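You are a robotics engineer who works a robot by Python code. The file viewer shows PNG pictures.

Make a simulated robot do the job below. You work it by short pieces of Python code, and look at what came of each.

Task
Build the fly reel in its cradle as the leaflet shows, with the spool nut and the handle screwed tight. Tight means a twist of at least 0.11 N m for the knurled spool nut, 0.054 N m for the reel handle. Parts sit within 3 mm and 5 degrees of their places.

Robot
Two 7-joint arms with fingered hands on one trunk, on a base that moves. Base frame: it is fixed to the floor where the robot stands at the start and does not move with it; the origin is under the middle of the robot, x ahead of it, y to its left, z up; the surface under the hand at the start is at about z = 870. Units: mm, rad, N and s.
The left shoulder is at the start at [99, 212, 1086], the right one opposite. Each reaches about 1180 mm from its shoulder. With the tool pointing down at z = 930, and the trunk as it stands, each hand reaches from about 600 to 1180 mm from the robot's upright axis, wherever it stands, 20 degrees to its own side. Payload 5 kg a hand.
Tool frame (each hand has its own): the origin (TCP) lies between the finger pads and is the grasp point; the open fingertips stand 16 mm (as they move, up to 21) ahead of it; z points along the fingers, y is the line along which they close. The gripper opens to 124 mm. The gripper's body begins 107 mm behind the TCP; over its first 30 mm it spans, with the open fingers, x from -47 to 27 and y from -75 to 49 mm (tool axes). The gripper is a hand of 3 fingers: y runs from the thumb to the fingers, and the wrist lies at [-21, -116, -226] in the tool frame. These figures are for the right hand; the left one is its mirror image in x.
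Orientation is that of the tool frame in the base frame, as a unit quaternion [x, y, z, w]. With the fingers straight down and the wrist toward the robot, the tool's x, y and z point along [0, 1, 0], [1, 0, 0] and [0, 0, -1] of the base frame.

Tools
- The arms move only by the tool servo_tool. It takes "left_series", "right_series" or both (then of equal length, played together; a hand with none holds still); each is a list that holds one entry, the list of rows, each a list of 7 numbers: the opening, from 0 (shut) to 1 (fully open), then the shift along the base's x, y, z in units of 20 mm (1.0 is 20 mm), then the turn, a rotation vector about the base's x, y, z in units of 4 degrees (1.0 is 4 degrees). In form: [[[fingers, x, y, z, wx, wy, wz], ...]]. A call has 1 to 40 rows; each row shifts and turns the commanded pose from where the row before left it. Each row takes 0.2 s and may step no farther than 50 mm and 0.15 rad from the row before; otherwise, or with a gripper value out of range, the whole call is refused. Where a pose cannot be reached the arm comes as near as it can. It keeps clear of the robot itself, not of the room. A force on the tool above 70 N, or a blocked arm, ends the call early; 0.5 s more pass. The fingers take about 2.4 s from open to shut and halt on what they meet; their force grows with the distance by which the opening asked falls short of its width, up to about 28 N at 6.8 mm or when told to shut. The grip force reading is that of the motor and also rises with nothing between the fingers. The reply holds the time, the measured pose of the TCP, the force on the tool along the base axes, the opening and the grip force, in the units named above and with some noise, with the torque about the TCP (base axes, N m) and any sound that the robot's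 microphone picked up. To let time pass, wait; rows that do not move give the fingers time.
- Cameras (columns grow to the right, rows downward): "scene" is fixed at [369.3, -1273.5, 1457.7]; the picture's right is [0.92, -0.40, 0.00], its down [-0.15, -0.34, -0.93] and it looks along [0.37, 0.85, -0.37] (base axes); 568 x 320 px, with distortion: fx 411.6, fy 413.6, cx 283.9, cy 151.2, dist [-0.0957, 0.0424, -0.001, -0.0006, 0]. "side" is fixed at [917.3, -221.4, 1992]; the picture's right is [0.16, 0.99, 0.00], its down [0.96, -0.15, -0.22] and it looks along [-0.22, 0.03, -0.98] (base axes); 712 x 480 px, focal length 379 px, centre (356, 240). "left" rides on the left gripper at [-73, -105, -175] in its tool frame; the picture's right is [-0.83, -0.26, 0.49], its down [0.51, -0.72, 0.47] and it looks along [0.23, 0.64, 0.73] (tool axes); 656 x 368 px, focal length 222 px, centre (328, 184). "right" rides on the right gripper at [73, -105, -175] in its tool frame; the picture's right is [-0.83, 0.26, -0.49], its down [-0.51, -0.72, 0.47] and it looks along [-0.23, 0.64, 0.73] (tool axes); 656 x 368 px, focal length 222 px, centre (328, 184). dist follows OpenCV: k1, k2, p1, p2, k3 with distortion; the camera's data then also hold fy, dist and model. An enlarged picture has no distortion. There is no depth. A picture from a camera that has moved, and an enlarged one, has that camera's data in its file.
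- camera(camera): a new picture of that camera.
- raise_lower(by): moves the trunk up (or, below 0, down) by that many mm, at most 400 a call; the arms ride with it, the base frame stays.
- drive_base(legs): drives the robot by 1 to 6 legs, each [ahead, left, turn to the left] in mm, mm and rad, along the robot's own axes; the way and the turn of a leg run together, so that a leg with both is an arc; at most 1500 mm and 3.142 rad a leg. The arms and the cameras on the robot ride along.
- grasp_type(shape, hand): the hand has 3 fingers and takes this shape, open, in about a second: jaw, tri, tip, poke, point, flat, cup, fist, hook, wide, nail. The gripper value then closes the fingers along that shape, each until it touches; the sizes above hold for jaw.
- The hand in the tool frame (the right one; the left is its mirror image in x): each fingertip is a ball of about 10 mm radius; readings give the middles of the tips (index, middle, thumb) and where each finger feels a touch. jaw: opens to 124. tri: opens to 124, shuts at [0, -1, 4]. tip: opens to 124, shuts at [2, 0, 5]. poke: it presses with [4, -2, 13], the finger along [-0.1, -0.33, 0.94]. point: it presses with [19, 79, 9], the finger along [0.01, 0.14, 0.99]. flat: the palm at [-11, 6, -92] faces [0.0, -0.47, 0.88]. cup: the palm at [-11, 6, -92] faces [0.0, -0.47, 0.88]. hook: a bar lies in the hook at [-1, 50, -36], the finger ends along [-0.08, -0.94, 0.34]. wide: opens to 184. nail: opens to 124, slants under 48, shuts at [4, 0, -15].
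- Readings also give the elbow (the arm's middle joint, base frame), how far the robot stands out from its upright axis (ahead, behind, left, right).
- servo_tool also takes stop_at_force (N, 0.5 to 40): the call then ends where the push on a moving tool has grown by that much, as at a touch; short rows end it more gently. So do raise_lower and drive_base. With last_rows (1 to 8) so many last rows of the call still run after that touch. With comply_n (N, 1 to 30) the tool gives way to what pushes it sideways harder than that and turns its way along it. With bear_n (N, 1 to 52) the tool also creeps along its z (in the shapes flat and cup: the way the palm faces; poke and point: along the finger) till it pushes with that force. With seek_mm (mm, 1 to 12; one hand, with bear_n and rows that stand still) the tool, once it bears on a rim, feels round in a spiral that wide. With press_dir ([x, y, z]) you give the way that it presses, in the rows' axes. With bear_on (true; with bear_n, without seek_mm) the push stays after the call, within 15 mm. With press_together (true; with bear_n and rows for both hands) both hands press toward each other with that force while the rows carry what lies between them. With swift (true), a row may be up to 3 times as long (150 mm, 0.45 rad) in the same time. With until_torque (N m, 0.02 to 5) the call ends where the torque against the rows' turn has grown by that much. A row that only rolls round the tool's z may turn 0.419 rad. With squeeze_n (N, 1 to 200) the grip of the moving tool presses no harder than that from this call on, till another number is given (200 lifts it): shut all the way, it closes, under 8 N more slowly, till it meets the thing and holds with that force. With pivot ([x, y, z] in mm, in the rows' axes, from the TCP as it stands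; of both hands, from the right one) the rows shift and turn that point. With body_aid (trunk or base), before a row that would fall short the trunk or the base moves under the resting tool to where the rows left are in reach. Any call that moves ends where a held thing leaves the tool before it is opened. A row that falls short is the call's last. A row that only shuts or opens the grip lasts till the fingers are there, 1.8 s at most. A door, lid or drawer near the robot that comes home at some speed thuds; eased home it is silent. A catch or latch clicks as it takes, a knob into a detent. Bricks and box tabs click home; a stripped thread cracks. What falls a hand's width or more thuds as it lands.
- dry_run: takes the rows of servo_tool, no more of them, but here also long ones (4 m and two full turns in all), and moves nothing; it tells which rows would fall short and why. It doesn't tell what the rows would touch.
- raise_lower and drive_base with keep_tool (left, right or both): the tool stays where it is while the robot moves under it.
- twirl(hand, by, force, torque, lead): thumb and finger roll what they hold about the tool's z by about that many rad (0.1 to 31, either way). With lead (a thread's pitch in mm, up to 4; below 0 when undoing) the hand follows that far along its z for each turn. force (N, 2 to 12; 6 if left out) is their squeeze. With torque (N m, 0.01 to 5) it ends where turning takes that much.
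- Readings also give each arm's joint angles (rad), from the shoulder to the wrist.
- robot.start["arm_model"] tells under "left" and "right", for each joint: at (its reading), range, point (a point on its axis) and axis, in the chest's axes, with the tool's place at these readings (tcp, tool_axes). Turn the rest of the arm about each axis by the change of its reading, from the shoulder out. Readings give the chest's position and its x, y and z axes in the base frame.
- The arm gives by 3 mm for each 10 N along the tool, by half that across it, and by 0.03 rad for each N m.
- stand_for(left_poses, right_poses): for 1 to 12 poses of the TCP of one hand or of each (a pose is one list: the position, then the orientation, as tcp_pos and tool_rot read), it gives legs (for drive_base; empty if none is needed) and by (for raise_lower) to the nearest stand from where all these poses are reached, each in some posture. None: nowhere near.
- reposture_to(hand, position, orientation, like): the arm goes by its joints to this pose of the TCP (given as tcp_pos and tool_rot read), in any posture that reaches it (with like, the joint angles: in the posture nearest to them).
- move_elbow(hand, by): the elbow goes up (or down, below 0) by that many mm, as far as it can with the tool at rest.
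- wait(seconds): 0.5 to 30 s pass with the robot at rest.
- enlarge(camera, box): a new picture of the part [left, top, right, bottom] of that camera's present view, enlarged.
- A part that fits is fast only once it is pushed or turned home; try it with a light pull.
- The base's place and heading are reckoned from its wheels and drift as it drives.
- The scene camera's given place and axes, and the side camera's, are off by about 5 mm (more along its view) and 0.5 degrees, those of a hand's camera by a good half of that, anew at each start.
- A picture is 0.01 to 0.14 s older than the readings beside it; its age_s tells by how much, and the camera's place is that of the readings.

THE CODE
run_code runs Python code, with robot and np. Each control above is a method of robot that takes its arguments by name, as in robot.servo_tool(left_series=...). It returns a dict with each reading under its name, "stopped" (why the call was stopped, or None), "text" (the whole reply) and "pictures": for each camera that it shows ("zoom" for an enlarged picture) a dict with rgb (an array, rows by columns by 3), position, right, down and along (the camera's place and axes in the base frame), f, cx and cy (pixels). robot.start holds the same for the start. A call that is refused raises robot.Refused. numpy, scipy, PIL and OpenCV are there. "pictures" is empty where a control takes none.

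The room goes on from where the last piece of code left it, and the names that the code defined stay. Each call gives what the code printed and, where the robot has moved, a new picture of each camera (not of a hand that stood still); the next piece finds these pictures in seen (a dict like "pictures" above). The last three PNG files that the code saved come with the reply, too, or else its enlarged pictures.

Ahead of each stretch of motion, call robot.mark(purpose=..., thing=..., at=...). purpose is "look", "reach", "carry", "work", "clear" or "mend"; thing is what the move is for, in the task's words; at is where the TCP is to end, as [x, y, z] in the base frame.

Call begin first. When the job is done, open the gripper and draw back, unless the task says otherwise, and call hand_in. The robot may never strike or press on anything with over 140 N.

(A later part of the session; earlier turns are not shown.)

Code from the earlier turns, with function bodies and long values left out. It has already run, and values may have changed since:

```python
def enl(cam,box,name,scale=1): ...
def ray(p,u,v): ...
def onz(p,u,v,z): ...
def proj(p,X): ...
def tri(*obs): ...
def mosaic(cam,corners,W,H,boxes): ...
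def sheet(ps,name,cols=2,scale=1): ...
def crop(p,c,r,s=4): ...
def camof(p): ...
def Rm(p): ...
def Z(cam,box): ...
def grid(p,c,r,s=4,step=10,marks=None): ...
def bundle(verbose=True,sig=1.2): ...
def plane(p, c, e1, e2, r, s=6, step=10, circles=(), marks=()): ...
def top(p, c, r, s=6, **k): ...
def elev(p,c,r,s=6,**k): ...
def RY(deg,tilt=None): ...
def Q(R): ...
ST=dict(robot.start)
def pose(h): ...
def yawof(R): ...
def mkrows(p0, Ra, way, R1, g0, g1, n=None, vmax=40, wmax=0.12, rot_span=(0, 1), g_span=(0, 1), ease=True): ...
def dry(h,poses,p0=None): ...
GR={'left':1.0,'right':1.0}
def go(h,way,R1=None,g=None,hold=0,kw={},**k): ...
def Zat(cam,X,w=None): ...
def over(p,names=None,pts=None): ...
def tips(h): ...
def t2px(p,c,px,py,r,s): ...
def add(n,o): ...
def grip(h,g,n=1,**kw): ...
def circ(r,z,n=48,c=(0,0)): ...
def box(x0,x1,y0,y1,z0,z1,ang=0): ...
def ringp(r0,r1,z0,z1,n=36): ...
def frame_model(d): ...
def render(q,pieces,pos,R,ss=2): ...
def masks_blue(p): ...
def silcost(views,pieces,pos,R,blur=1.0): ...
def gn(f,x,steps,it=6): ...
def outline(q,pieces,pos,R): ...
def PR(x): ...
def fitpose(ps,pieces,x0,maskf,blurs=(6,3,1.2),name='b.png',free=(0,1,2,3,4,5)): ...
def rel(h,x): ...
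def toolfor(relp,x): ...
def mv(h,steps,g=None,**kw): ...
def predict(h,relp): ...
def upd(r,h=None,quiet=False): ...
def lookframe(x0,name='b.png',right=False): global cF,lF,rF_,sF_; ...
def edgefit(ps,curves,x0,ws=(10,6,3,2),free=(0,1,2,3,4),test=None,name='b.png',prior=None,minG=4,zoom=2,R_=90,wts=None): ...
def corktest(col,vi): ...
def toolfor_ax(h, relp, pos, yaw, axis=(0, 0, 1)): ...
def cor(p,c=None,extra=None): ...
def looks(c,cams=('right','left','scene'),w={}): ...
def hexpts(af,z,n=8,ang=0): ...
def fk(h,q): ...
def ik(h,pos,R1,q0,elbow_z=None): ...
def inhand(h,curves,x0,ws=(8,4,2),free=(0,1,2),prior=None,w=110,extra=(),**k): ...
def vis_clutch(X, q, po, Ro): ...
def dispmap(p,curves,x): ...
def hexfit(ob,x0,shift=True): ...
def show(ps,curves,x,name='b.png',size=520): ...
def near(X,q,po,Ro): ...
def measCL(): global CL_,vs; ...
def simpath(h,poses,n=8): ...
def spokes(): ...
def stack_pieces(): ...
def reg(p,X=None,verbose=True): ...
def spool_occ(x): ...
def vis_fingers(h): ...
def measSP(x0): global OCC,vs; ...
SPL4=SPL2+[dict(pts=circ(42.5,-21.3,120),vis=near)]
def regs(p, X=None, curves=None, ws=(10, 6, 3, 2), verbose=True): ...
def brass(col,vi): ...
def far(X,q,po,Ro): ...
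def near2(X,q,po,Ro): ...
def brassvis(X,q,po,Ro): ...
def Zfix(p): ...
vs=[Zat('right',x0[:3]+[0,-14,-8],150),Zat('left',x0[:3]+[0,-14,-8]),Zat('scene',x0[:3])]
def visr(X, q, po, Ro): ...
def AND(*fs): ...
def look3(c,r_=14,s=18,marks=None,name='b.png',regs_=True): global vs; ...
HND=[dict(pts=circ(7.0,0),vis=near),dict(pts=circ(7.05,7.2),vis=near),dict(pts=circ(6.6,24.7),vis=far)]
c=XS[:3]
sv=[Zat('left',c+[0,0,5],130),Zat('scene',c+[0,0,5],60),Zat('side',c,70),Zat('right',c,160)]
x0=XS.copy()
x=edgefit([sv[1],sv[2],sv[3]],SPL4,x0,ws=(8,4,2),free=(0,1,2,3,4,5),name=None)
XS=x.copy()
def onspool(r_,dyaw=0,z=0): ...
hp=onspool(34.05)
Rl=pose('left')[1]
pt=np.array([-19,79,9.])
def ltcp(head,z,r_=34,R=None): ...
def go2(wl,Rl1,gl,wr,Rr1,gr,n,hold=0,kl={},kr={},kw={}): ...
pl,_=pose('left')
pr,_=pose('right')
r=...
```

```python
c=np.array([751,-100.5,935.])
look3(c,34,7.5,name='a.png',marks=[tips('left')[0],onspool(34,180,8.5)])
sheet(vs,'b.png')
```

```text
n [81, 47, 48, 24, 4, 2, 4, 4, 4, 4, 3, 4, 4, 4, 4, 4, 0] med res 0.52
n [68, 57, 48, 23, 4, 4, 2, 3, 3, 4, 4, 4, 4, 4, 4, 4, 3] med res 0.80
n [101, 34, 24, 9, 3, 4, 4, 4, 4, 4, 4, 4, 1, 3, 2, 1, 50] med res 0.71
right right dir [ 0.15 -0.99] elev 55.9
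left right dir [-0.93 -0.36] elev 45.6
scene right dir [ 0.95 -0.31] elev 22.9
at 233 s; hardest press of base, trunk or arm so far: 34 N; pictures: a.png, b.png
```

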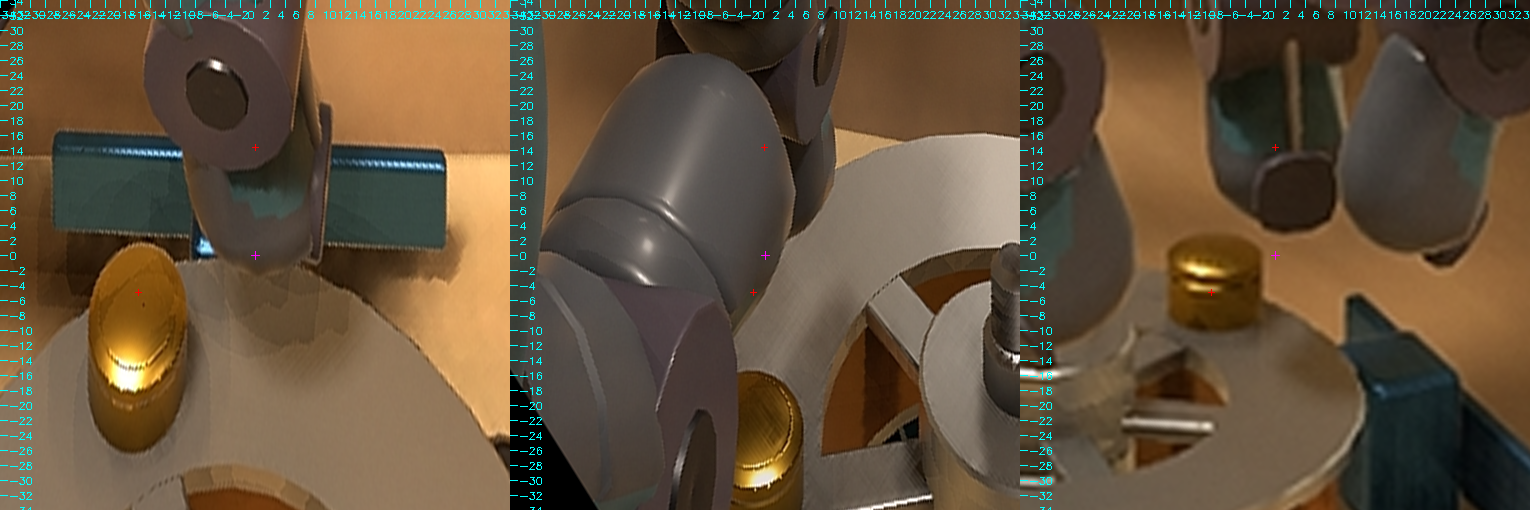

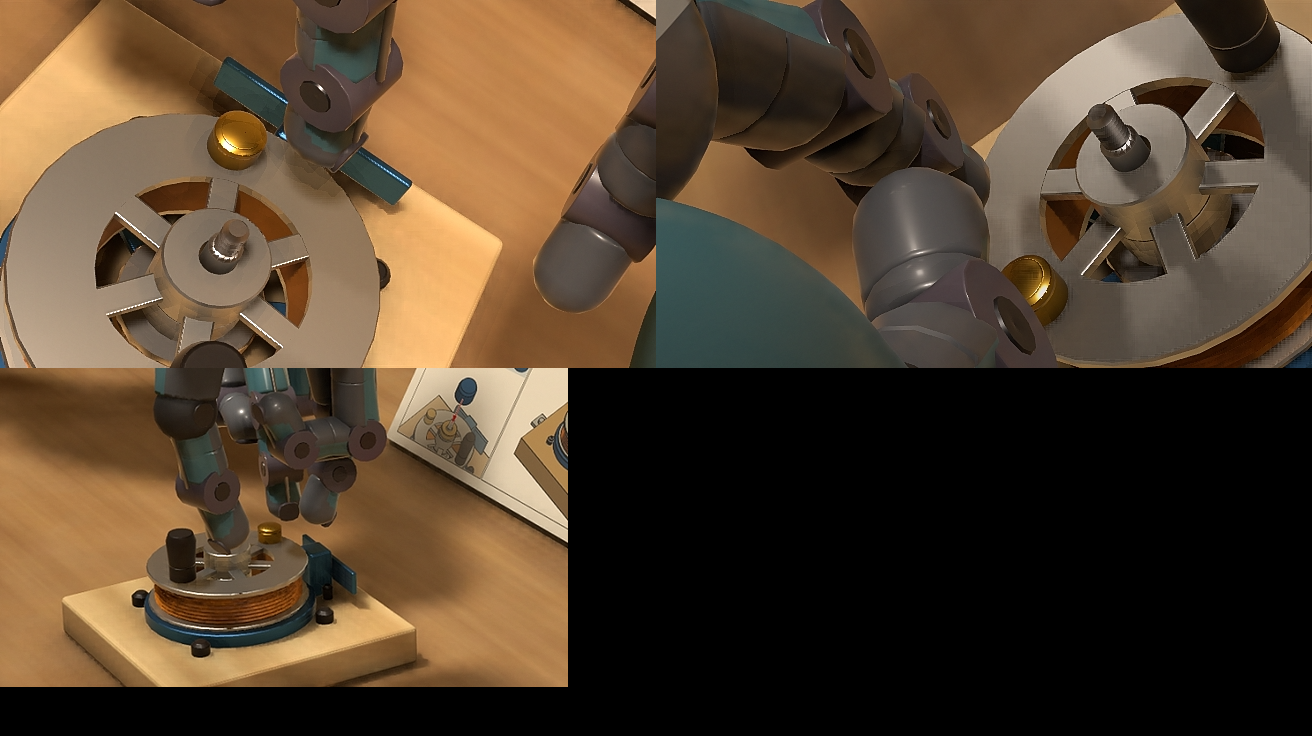

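```python
C2=XS[:2].copy()
def arcrows(h0,h1,n,r_=34):
    u=np.linspace(0,1,n+1);s=0.2*u+0.8*(0.5-0.5*np.cos(np.pi*u));a=np.radians(h0+(h1-h0)*s)
    Pp=np.stack([r_*np.cos(a),r_*np.sin(a),0*a],1);return np.diff(Pp,axis=0).tolist()
st=[[0.2,-0.5,-5],[0.1,-0.5,-6],[0,0,-3.5],[0,0,-1.5]]+arcrows(1,69,14)
r=mv('left',st+[[0,0,0]],stop_at_force=4)
def fitspool(y0,views=None,name='c.png',free=(0,1,2,3,4,5),ws=(10,6,3,2)):
    global sv
    c=XS[:3];allv={'left':lambda:Zat('left',c+[0,0,5],150),'scene':lambda:Zat('scene',c+[0,0,5],60),'side':lambda:Zat('side',c,70),'right':lambda:Zat('right',c,170)}
    sv=[allv[k]() for k in (views or ['scene','side','right'])]
    x0=XS.copy();x0[5]=y0
    return edgefit(sv,SPL4,x0,ws=ws,free=free,name=name)
x=fitspool(-86);print(x,tips('left')[0])
```

```text
left t 237.5 pos [743.3   8.2 932.9] yaw -85.4 z-axis [0.0, -0.002, -1.0] F [0.4, 0.1, -0.2] M [0.02, -0.01, -0.01] gap 0.0 gf 0.1
   tips [[-18.7, 77.5, 0.6], [14.6, -8.6, -69.0], [-23.0, 36.8, -33.3]] q [2.066, 0.641, -1.225, 1.688, 1.784, -1.264, -0.476]
   stopped: None | ["left joints allow a turn about the tool's z of: [2.443, -3.665]", 'hardest press of base, trunk or arm so far: 34 N']
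   elbows [500.3, 472.5, 1041.5] [349.8, -557.7, 1307.6]
n [110, 43, 30, 13, 4, 3, 2, 2, 0, 0, 4, 2, 4, 4, 4, 4, 50, 90, 51, 48, 24, 4, 4, 4, 4, 4, 4, 4, 4, 4, 4, 4, 4, 0, 105, 54, 48, 24, 4, 4, 4, 4, 3, 4, 4, 4, 4, 4, 4, 4, 22] med res 0.54
[ 717.89 -102.67  921.89    0.04   -0.05  -85.14] [730.86 -70.55 932.46]
at 238 s; hardest press of base, trunk or arm so far: 34 N; pictures: scene, left, side, c.png
```

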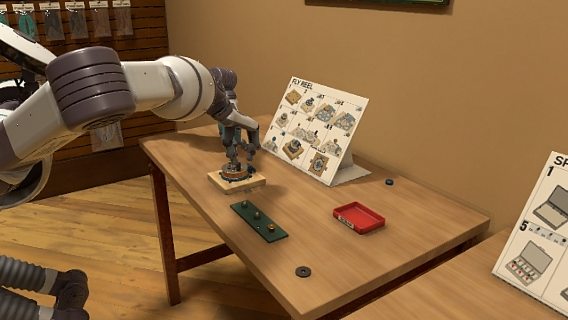

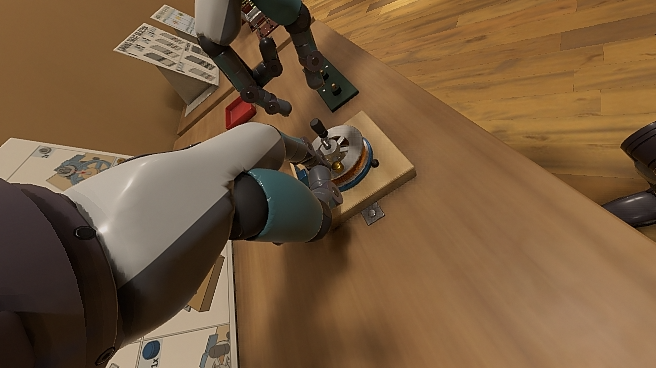

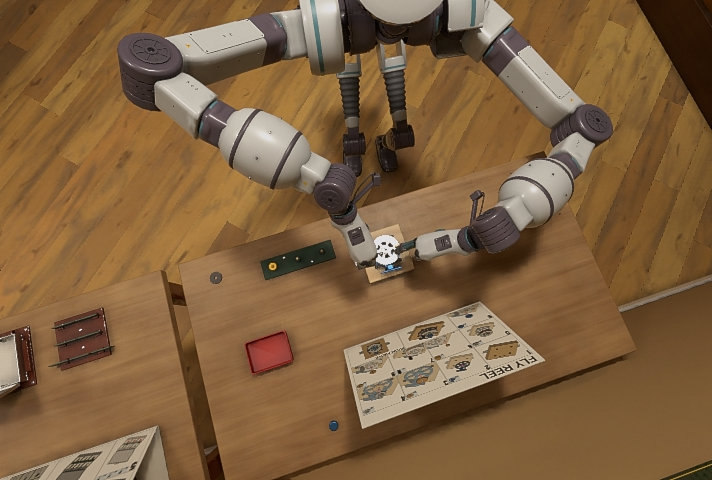

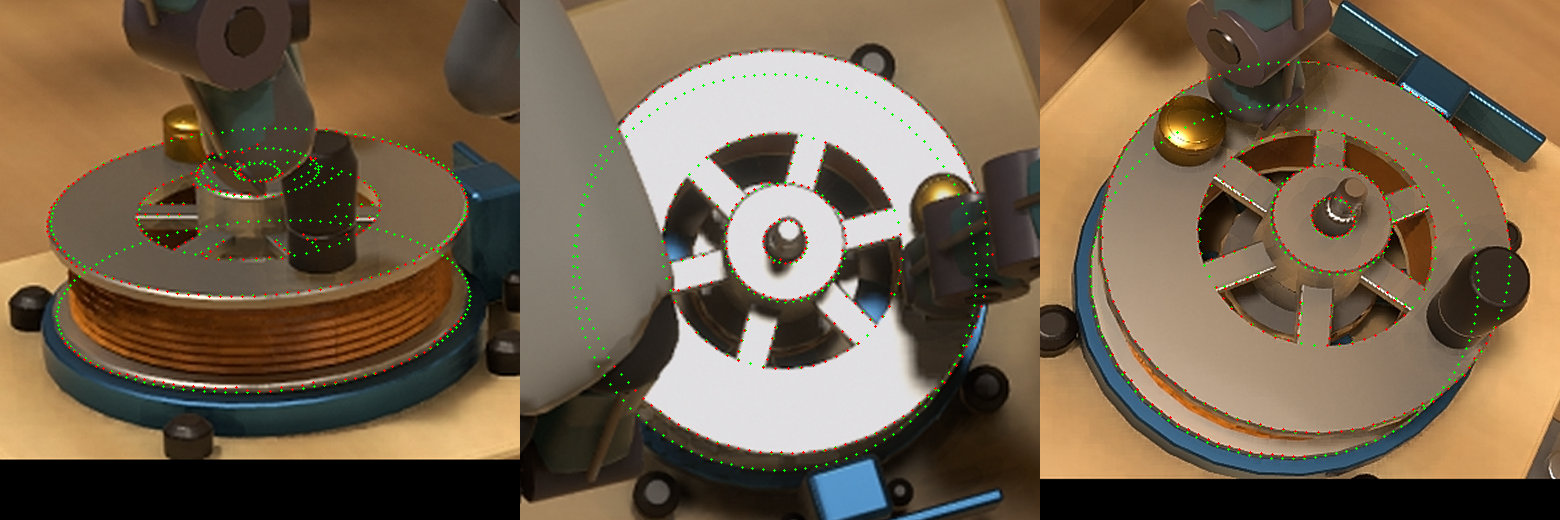

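```python
XS=x.copy()
r=mv('left',[[-1.1,0.7,0],[-1.1,0.7,-0.3]])
robot.mark(purpose='work',thing='spool',at=(pose('left')[0]-[0,0,2]).tolist())
r=mv('left',[[0,0,0]]*5,bear_n=5,bear_on=True,press_dir=[0,0,-1])
x=fitspool(-81.5);print(x,tips('left')[0],ST.get('left_touch'))
```

```text
left t 238.3 pos [741.   10.3 933.4] yaw -85.4 z-axis [0.0, -0.002, -1.0] F [0.3, -0.2, 0.5] M [-0.03, 0.01, 0.01] gap 0.0 gf 0.1
   tips [[-18.7, 77.5, 0.6], [14.6, -8.6, -69.0], [-23.0, 36.8, -33.3]] q [2.066, 0.644, -1.223, 1.695, 1.784, -1.264, -0.475]
   stopped: None | ["left joints allow a turn about the tool's z of: [2.443, -3.665]", 'hardest press of base, trunk or arm so far: 34 N']
   elbows [501.6, 472.5, 1042.7] [349.8, -557.7, 1307.6]
left t 239.7 pos [740.4  10.4 927.4] yaw -85.4 z-axis [-0.006, -0.01, -1.0] F [0.4, 1.6, 2.7] M [-0.24, 0.03, 0.01] gap 0.0 gf 0.1
   tips [[-19.2, 77.7, 0.3], [14.6, -8.6, -69.0], [-23.0, 36.8, -33.3]] q [2.054, 0.648, -1.222, 1.696, 1.782, -1.255, -0.482]
   stopped: None | ['left_mean force: [-0.03, 0.25, 1.77]', 'left_touch: [[-18.1, 77.8, 6.8], -, -]', 'right_mean force: [0.09, -0.22, -0.1]', "left joints allow a turn about the tool's z of: [2.443, -3.665]", 'hardest press of base, trunk or arm so far: 34 N']
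   elbows [500.3, 474.6, 1038.4] [349.8, -557.7, 1307.6]
n [107, 42, 32, 13, 4, 2, 1, 1, 0, 2, 1, 4, 4, 4, 4, 4, 50, 85, 51, 48, 24, 4, 4, 4, 4, 4, 4, 4, 4, 4, 4, 4, 4, 0, 105, 53, 48, 24, 4, 4, 4, 4, 3, 4, 4, 4, 4, 4, 4, 4, 25] med res 0.54
[ 718.06 -102.79  922.23   -1.49    0.51  -80.44] [727.47 -68.58 927.98] [[-18.1, 77.8, 6.8], None, None]
at 240 s; hardest press of base, trunk or arm so far: 34 N; pictures: scene, left, side, c.png
```

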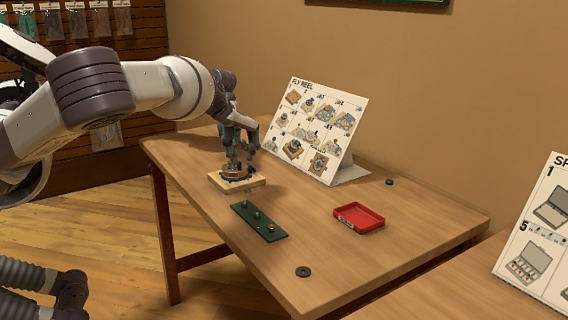

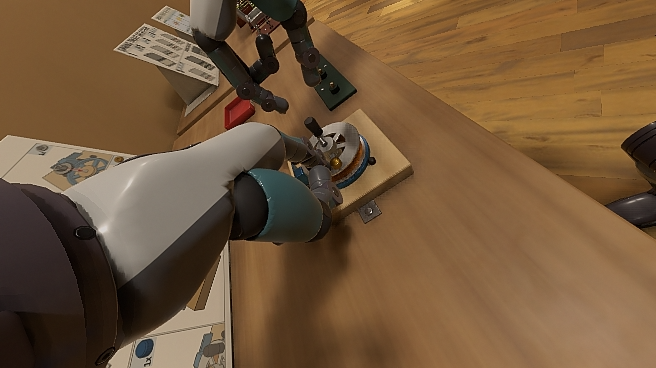

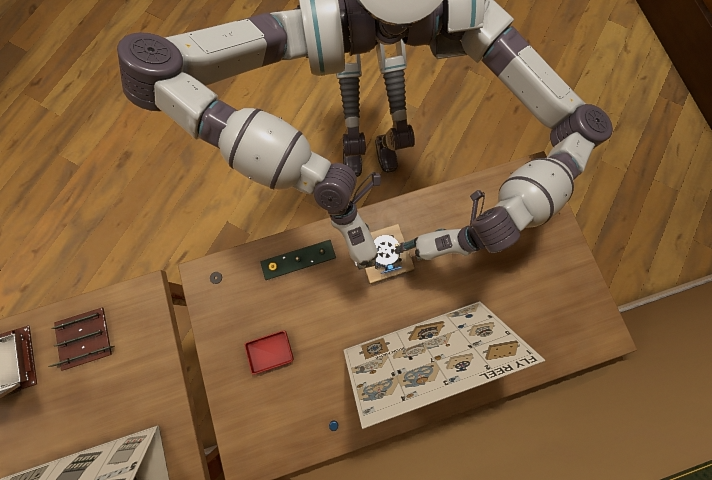

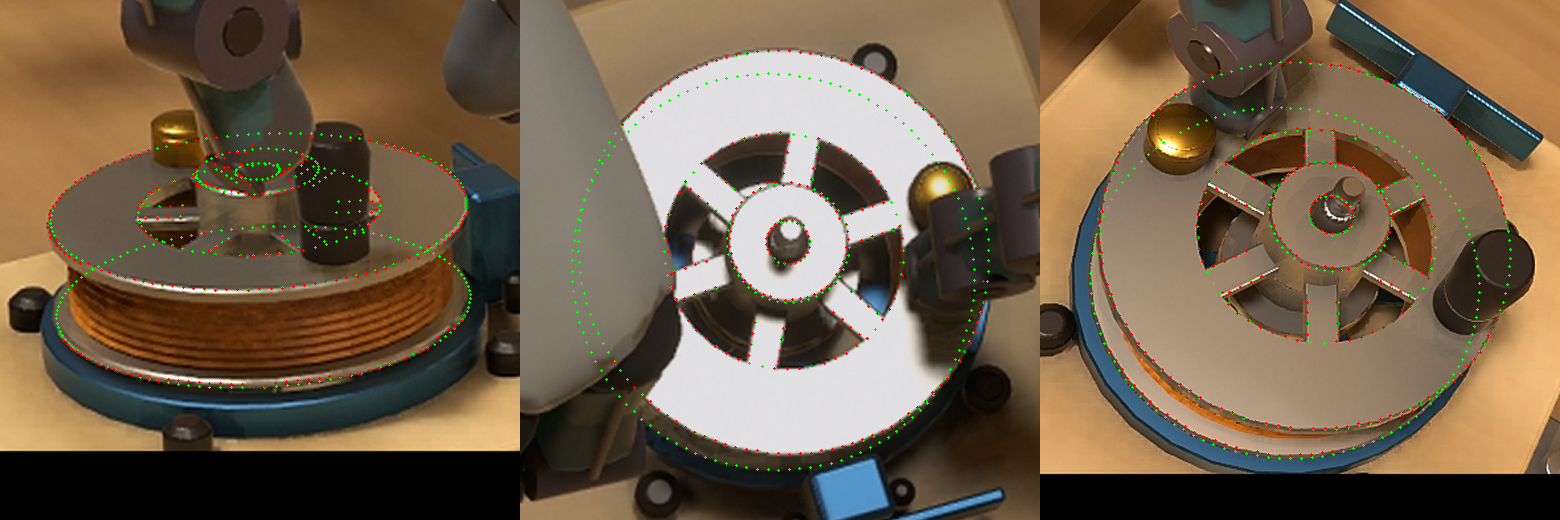

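```python
XS=x.copy()
po,Ro=PR(XS);hg=onspool(34.05,0,2.5+18.5)
R=RY(10,tilt=[XS[3]*0.7,XS[4]*0.7,0]);tp=hg-R@np.array([1.5,-1.0,3.7]);print(tp)
robot.mark(purpose='reach',thing='reel handle',at=tp.tolist())
r=go('right',[tp+[0,-3,22],tp],R,g=0.185,n=7,hold=1,g_span=(0.4,1))
print(ST['left_ft_force'],ST['left_tcp_pos'])
def hfit(name='b.png'):
    global XS
    x=fitspool(XS[5],['scene','right'],name=None,ws=(6,3,2));print('spool',x)
    z=Zat('right',onspool(34.05,0,15),110);x0=np.r_[onspool(34.05,0,2.5),XS[3:5],0]
    xh=edgefit([z],HND,x0,ws=(14,8,4,2),free=(0,1),name=name);pp,RR=PR(xh);p,R=pose('right');print('handle',xh,'pinch pt in tool',R.T@(pp+RR@[0,0,18.5]-p))
    return x,xh
x,xh=hfit()
look3(onspool(34.05,0,12),24,11,name='a.png',marks=[onspool(34.05)]+tips('right'))
```

```text
[ 725.17 -137.05  947.76]
right t 241.5 pos [ 726.1 -137.3  946.5] yaw 10.1 z-axis [-0.005, -0.019, -1.0] F [0.4, -0.5, -0.7] M [0.04, -0.02, 0.0] gap 24.7 gf 0.0
   tips [[2.5, 21.9, 4.8], [-13.2, -3.9, -56.8], [0.2, -22.2, 3.9]] q [-0.19, 2.382, 0.857, 2.084, 1.33, -0.894, 1.208]
   stopped: None | ['left_touch: [[-20.5, 80.4, 7.6], -, -]', "right joints allow a turn about the tool's z of: [1.222, -2.618]", 'hardest press of base, trunk or arm so far: 34 N']
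   elbows [500.1, 475.1, 1035.4] [382.6, -520.8, 1319.1]
[0.4, -0.7, 4.0] [740.9, 10.1, 928.3]
n [95, 34, 18, 5, 4, 1, 1, 1, 0, 2, 0, 2, 4, 4, 4, 2, 50, 103, 54, 47, 22, 4, 4, 3, 4, 4, 4, 4, 4, 4, 4, 4, 4, 21] med res 0.73
spool [ 717.65 -101.32  921.43   -1.69    0.1   -80.67]
n [11, 12, 26] med res 0.46
handle [ 723.09 -134.96  925.56   -1.49    0.51    0.  ] pinch pt in tool [ 3.32 -2.29  2.41]
n [35, 44, 47, 22, 4, 4, 3, 4, 3, 3, 4, 4, 4, 4, 4, 4, 7] med res 0.52
n [58, 33, 45, 23, 2, 4, 3, 2, 0, 0, 0, 1, 4, 4, 4, 4, 7] med res 0.73
n [80, 20, 5, 0, 3, 2, 2, 1, 0, 1, 0, 0, 0, 0, 0, 2, 50] med res 0.56
right right dir [-0.46 -0.89] elev 55.3
left right dir [-0.97 -0.26] elev 33.9
scene right dir [ 0.95 -0.3 ] elev 23.6
at 241 s; hardest press of base, trunk or arm so far: 34 N; pictures: scene, right, left, side, b.png, a.png
```

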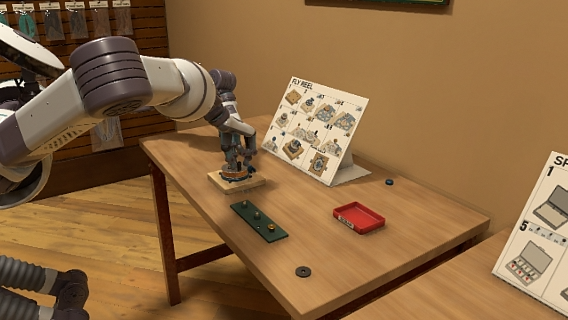

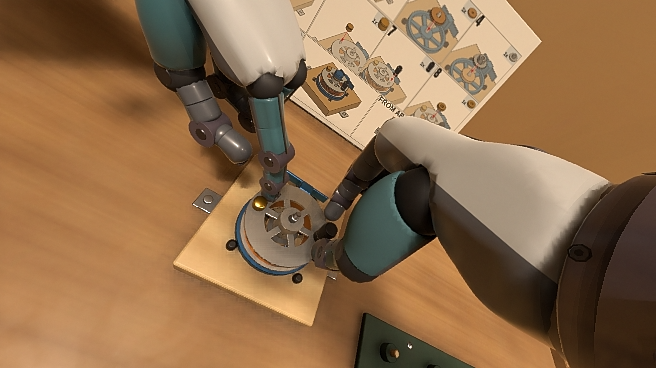

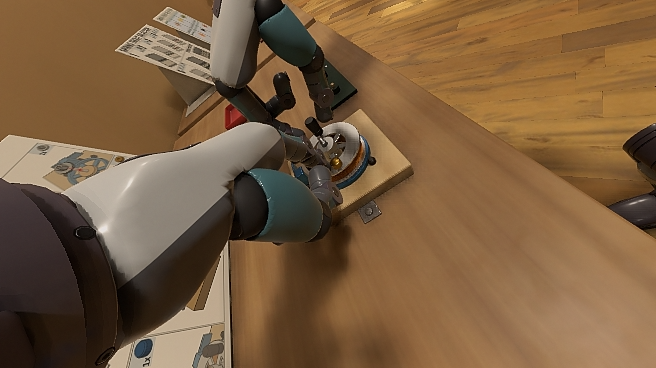

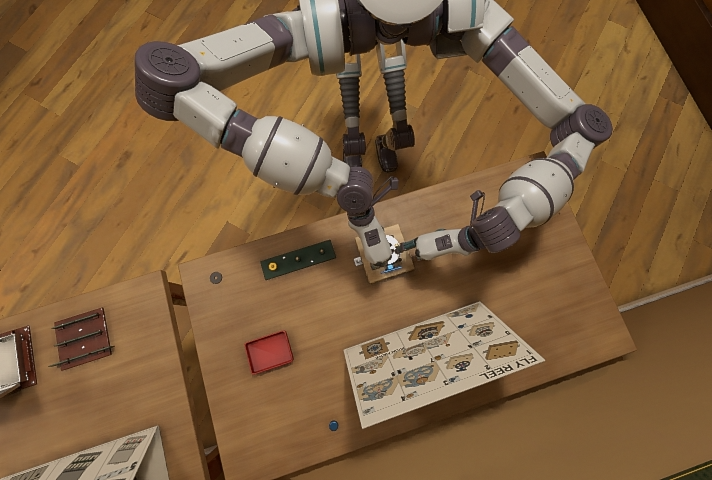

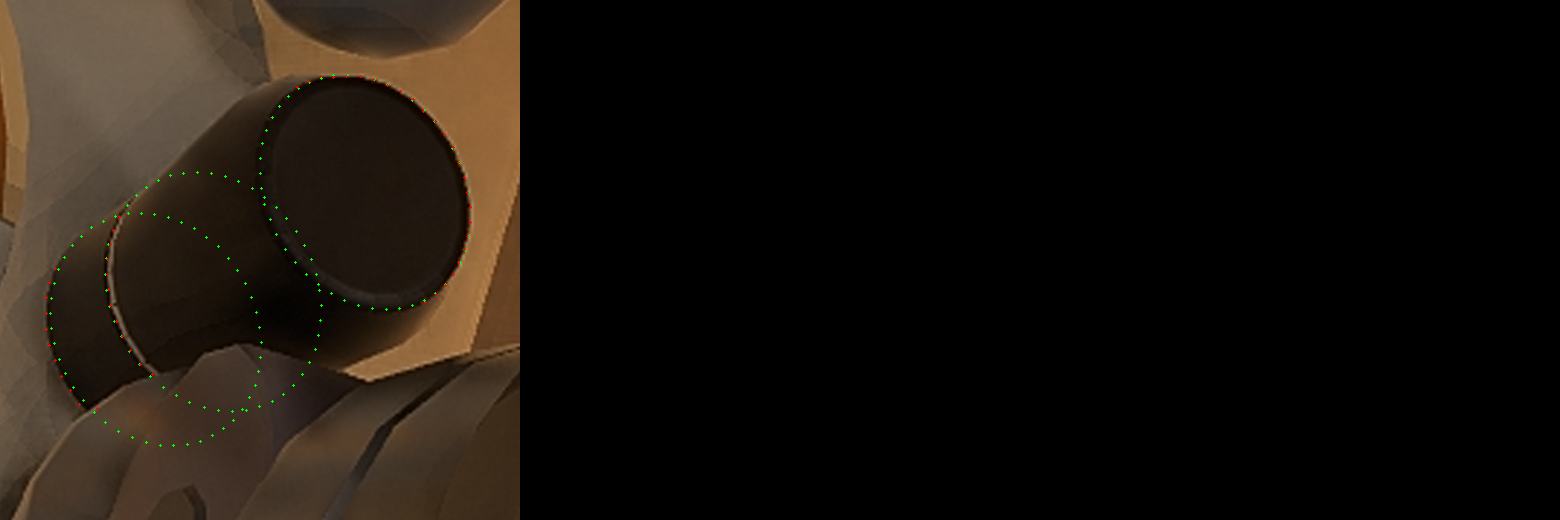

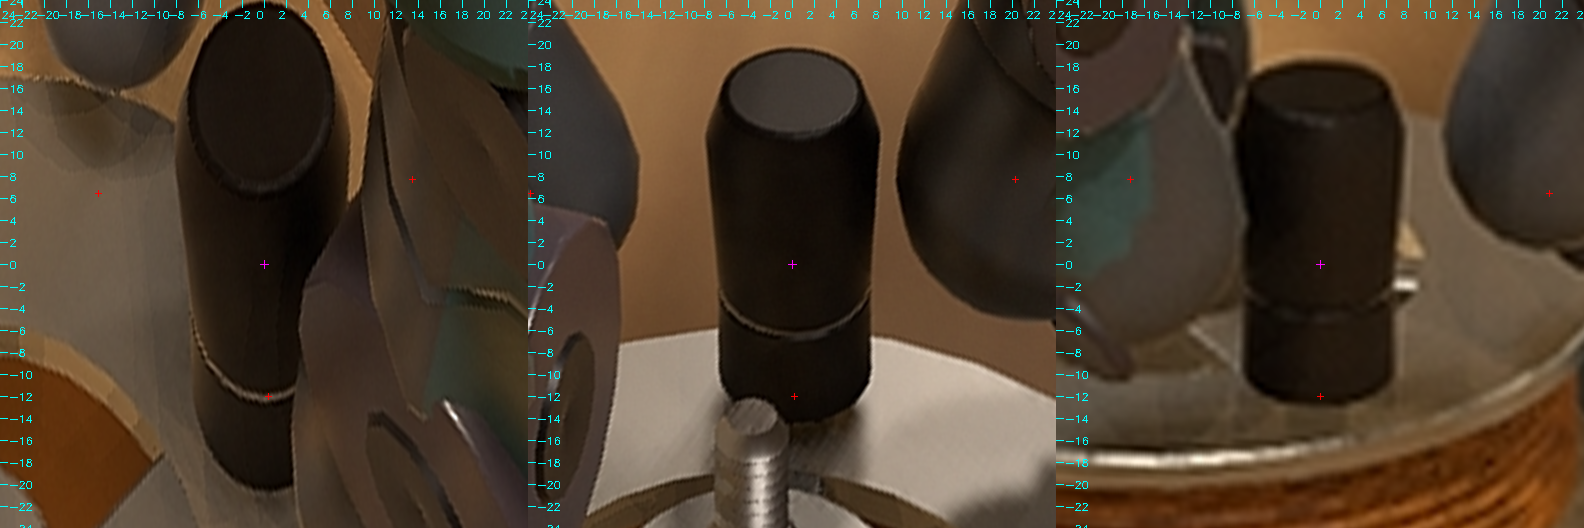

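```python
def hrel(name=None,gap=2.5):
    z=Zat('right',XS[:3]+[0,-8,5],170)
    x=edgefit([z],SPL4,XS,ws=(10,6,3,2),free=(0,1,2,3,4,5),name=name,prior=(XS,[9,9,9,1,1,9]))
    po,Ro=PR(x);p,R=pose('right');b=po+Ro@np.array([34.05,0,0])
    print('spool(right cam)',x,'stud foot in tool',R.T@(b-p),'pinch pt',R.T@(b+Ro@np.array([0,0,gap+18.5])-p))
    z2=Zat('right',b+[0,0,15],110)
    xh=edgefit([z2],HND,np.r_[b+Ro@[0,0,gap],x[3:5],0],ws=(8,4,2),free=(0,1,2),name=None,prior=(np.r_[b+Ro@[0,0,gap],x[3:5],0],[0.15,0.15,5,1,1,1]))
    print('handle in spool',Ro.T@(xh[:3]-po))
    return x
x=hrel('c.png')
```

```text
n [104, 54, 48, 22, 4, 4, 3, 4, 4, 4, 4, 4, 4, 4, 4, 4, 22] med res 0.57
spool(right cam) [ 718.   -101.36  920.73   -1.36   -0.57  -80.54] stud foot in tool [ 3.21 -1.84 24.88] pinch pt [ 3.37 -2.13  3.88]
n [11, 12, 26] med res 0.29
handle in spool [34.11 -0.01  3.84]
at 241 s; hardest press of base, trunk or arm so far: 34 N; pictures: c.png
```

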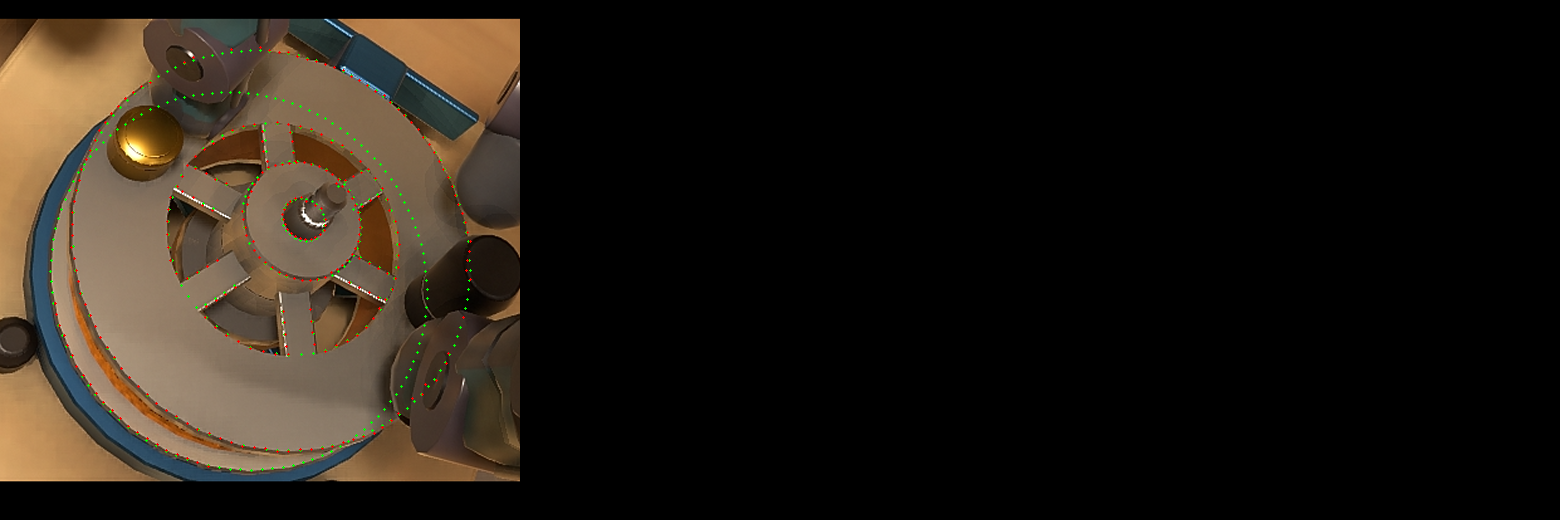

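```python
r=mv('right',[[-0.8,0.9,0],[-0.8,0.85,0],[0,0,0]],g=0.165)
x=hrel()
```

```text
right t 242.5 pos [ 724.  -134.5  947. ] yaw 10.1 z-axis [-0.004, -0.02, -1.0] F [-0.3, 0.6, 0.0] M [0.02, 0.03, -0.02] gap 17.9 gf 0.0
   tips [[2.3, 20.6, 6.1], [-13.2, -3.9, -56.8], [0.0, -20.6, 4.1]] q [-0.188, 2.384, 0.857, 2.089, 1.328, -0.895, 1.215]
   stopped: None | ['left_touch: [[-20.7, 80.4, 7.1], -, -]', "right joints allow a turn about the tool's z of: [1.222, -2.618]", 'hardest press of base, trunk or arm so far: 34 N']
   elbows [500.1, 475.1, 1035.4] [384.5, -521.5, 1319.1]
n [101, 54, 48, 22, 4, 4, 3, 4, 4, 4, 4, 4, 4, 4, 4, 4, 24] med res 0.52
spool(right cam) [ 717.88 -102.5   919.74   -1.66   -0.44  -80.66] stud foot in tool [-0.95 -0.67 26.27] pinch pt [-0.73 -0.88  5.27]
n [10, 11, 26] med res 0.28
handle in spool [34.17 -0.03  3.89]
at 242 s; hardest press of base, trunk or arm so far: 34 N; pictures: scene, right, side, 733_zoom.png, 735_zoom.png
```

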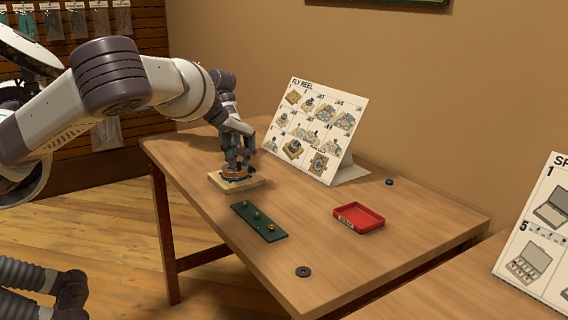

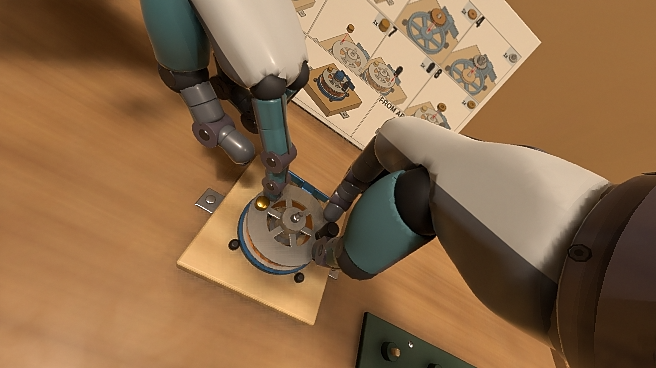

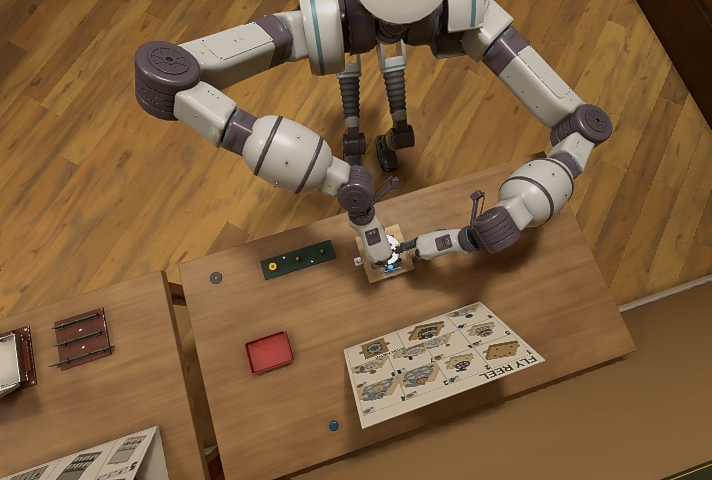

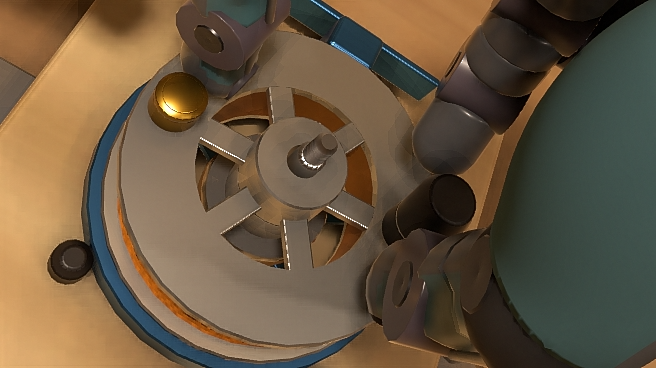

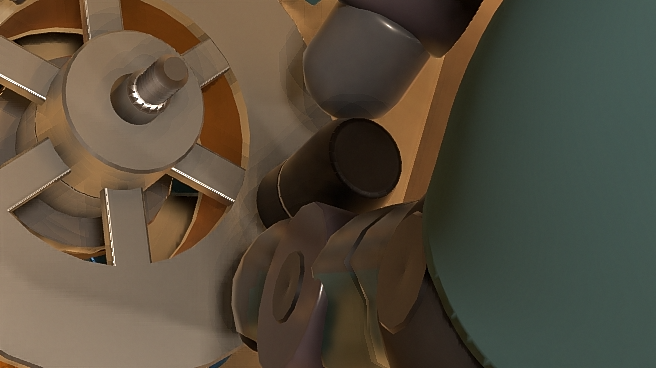

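```python
r=mv('right',[[0.3,-1.6,-0.8],[0,0,0],[0,0,0]])
x=hrel('c.png')
```

```text
right t 243.3 pos [ 723.4 -136.8  946.9] yaw 10.1 z-axis [-0.004, -0.02, -1.0] F [-0.9, -0.3, -0.2] M [-0.02, -0.01, 0.01] gap 18.7 gf 0.0
   tips [[2.3, 20.6, 6.1], [-13.2, -3.9, -56.8], [0.0, -20.6, 4.1]] q [-0.188, 2.379, 0.855, 2.091, 1.326, -0.894, 1.211]
   stopped: None | ['left_mean force: [0.04, -0.09, 4.86]', 'left_touch: [[-21.0, 79.9, 7.2], -, -]', 'right_mean force: [-0.1, -0.18, -0.16]', "right joints allow a turn about the tool's z of: [1.396, -2.618]", 'hardest press of base, trunk or arm so far: 34 N']
   elbows [500.1, 475.1, 1035.4] [380.5, -522.2, 1316.5]
n [98, 52, 48, 23, 4, 4, 3, 4, 4, 4, 4, 4, 4, 4, 4, 4, 24] med res 0.52
spool(right cam) [ 717.71 -102.67  919.49   -1.51   -0.44  -80.54] stud foot in tool [ 1.07  0.2  26.46] pinch pt [ 1.24 -0.02  5.46]
n [14, 13, 26] med res 0.30
handle in spool [34.17 -0.06  3.79]
at 243 s; hardest press of base, trunk or arm so far: 34 N; pictures: scene, side, c.png
```

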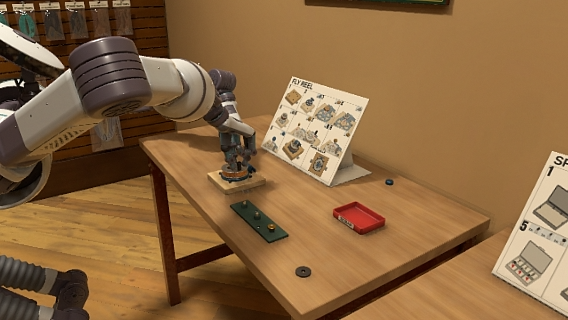

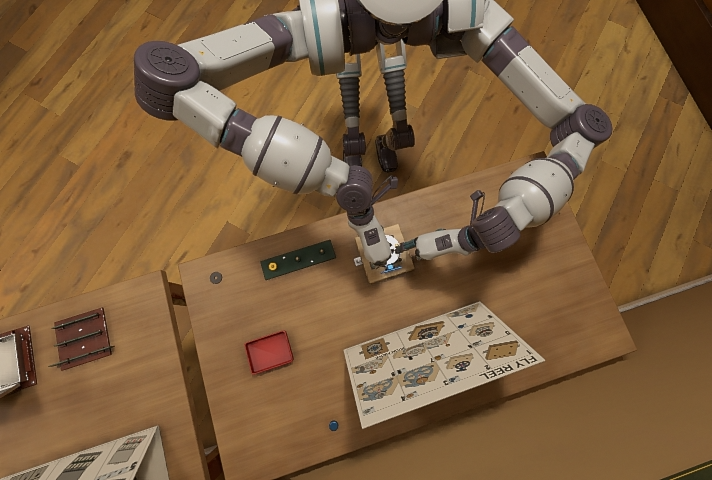

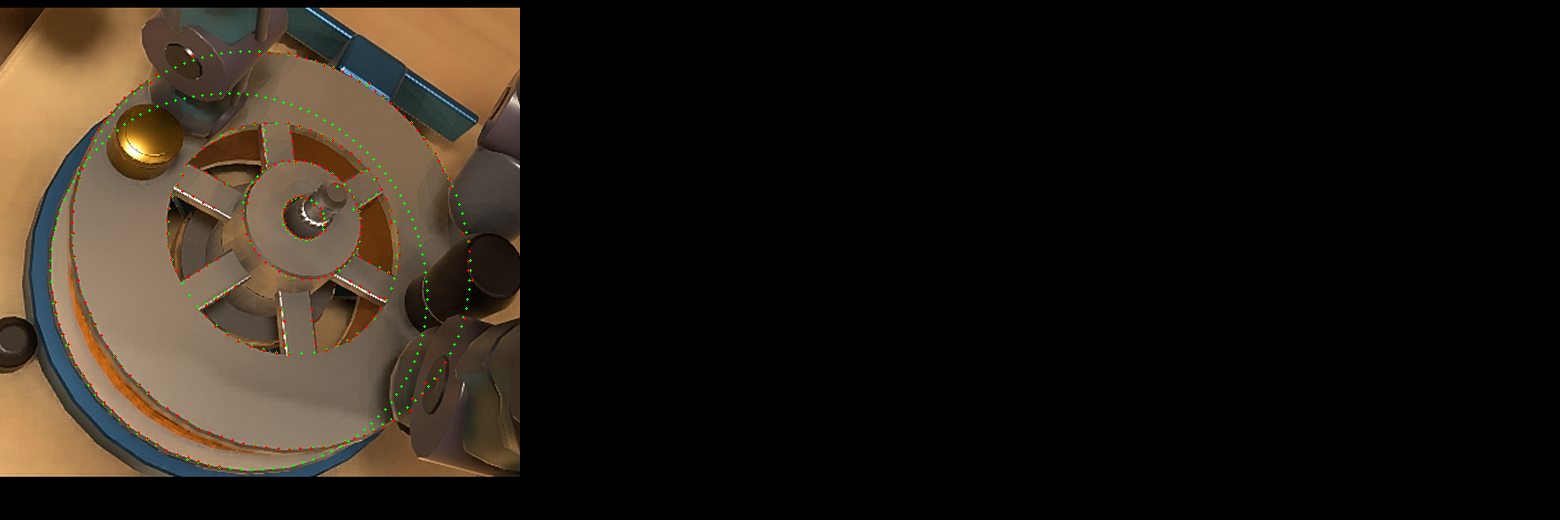

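```python
robot.mark(purpose='work',thing='reel handle',at=(pose('right')[0]-[0,0,3]).tolist())
r=grip('right',0.0,1,squeeze_n=5)
r=mv('right',[[0,0,-0.6]]*2+[[0,0,0]],stop_at_force=3)
r=upd(robot.twirl(hand='right',by=2.5,force=6,lead=0.8),'right');print(ST['left_ft_force'])
x=hrel('c.png')
XS=fitspool(XS[5],['scene','side','right'],name=None,ws=(6,3,2));print(XS)
look3(onspool(34.05,0,12),24,11,name='a.png',marks=[onspool(34.05)]+tips('right'))
```

```text
right t 244.4 pos [ 723.6 -136.8  946.8] yaw 10.1 z-axis [-0.004, -0.02, -1.0] F [0.3, -0.1, 0.7] M [0.01, -0.03, -0.03] gap 7.0 gf 4.5
   tips [[1.6, 15.8, 5.8], [-13.0, -5.9, -61.1], [0.7, -16.0, 4.0]] q [-0.188, 2.379, 0.855, 2.091, 1.325, -0.894, 1.213]
   stopped: None | ['left_mean force: [0.22, 0.14, 4.9]', 'left_touch: [[-20.9, 78.5, 6.8], -, -]', 'right_mean force: [0.28, 0.05, 0.42]', 'right_touch: [[0.6, 8.1, 4.7], -, [1.7, -7.2, 3.2]]', "right joints allow a turn about the tool's z of: [1.396, -2.618]", 'hardest press of base, trunk or arm so far: 34 N']
   elbows [500.1, 475.1, 1035.4] [382.3, -520.0, 1317.1]
right t 245.2 pos [ 723.9 -136.4  946.3] yaw 10.1 z-axis [-0.004, -0.02, -1.0] F [0.7, -0.1, 2.8] M [0.0, 0.0, -0.02] gap 6.4 gf 5.3
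   tips [[2.7, 13.4, 6.2], [-13.0, -4.8, -69.3], [0.7, -16.0, 4.0]] q [-0.19, 2.379, 0.853, 2.091, 1.321, -0.894, 1.215]
   stopped: None | ['left_touch: [[-20.6, 78.6, 7.3], -, -]', 'right_touch: [[0.8, 7.0, 5.2], -, [1.0, -8.3, 3.1]]', "right joints allow a turn about the tool's z of: [1.396, -2.618]", 'hardest press of base, trunk or arm so far: 34 N']
   elbows [500.1, 475.1, 1035.4] [381.5, -522.0, 1316.5]
right t 254.1 pos [ 723.6 -136.9  945.5] yaw 10.1 z-axis [-0.004, -0.02, -1.0] F [0.3, 0.0, 0.3] M [0.0, 0.01, 0.04] gap 10.7 gf 0.0
   tips [[7.2, 18.5, 6.0], [-13.1, -3.3, -60.2], [-5.7, -18.5, 3.8]] q [-0.19, 2.381, 0.853, 2.091, 1.321, -0.894, 1.215]
   stopped: None | ['left_touch: [[-20.9, 79.9, 7.3], -, -]', 'hardest press of base, trunk or arm so far: 34 N', 'fingers rolled: 2.531', 'strokes: 4']
   elbows [500.1, 475.1, 1035.4] [381.5, -522.0, 1316.5]
[0.3, -0.9, 5.2]
n [93, 55, 48, 24, 4, 4, 3, 3, 4, 4, 4, 4, 4, 4, 4, 4, 24] med res 0.55
spool(right cam) [ 717.31 -101.4   919.62   -1.61   -0.74  -80.94] stud foot in tool [ 2.5  -0.41 24.82] pinch pt [ 2.72 -0.72  3.83]
n [14, 14, 26] med res 0.24
handle in spool [34.04 -0.22  3.69]
n [106, 36, 20, 13, 1, 1, 1, 0, 1, 0, 0, 4, 4, 4, 4, 4, 50, 64, 23, 9, 0, 0, 0, 0, 0, 2, 3, 4, 4, 2, 0, 0, 0, 0, 96, 56, 48, 23, 4, 4, 3, 3, 4, 4, 4, 4, 4, 4, 4, 4, 19] med res 1.01
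[ 716.73 -101.37  920.81   -1.95    0.11  -81.46]
n [33, 45, 47, 23, 4, 4, 3, 3, 3, 3, 4, 4, 4, 4, 4, 4, 8] med res 0.51
n [37, 24, 27, 14, 2, 4, 3, 3, 0, 0, 0, 0, 3, 0, 4, 1, 6] med res 1.25
n [82, 10, 7, 0, 0, 1, 1, 0, 0, 0, 0, 0, 0, 0, 0, 0, 50] med res 0.52
right right dir [-0.44 -0.9 ] elev 55.1
left right dir [-0.97 -0.25] elev 34.2
scene right dir [ 0.96 -0.29] elev 23.7
at 254 s; hardest press of base, trunk or arm so far: 34 N; pictures: scene, left, side, c.png, a.png
```

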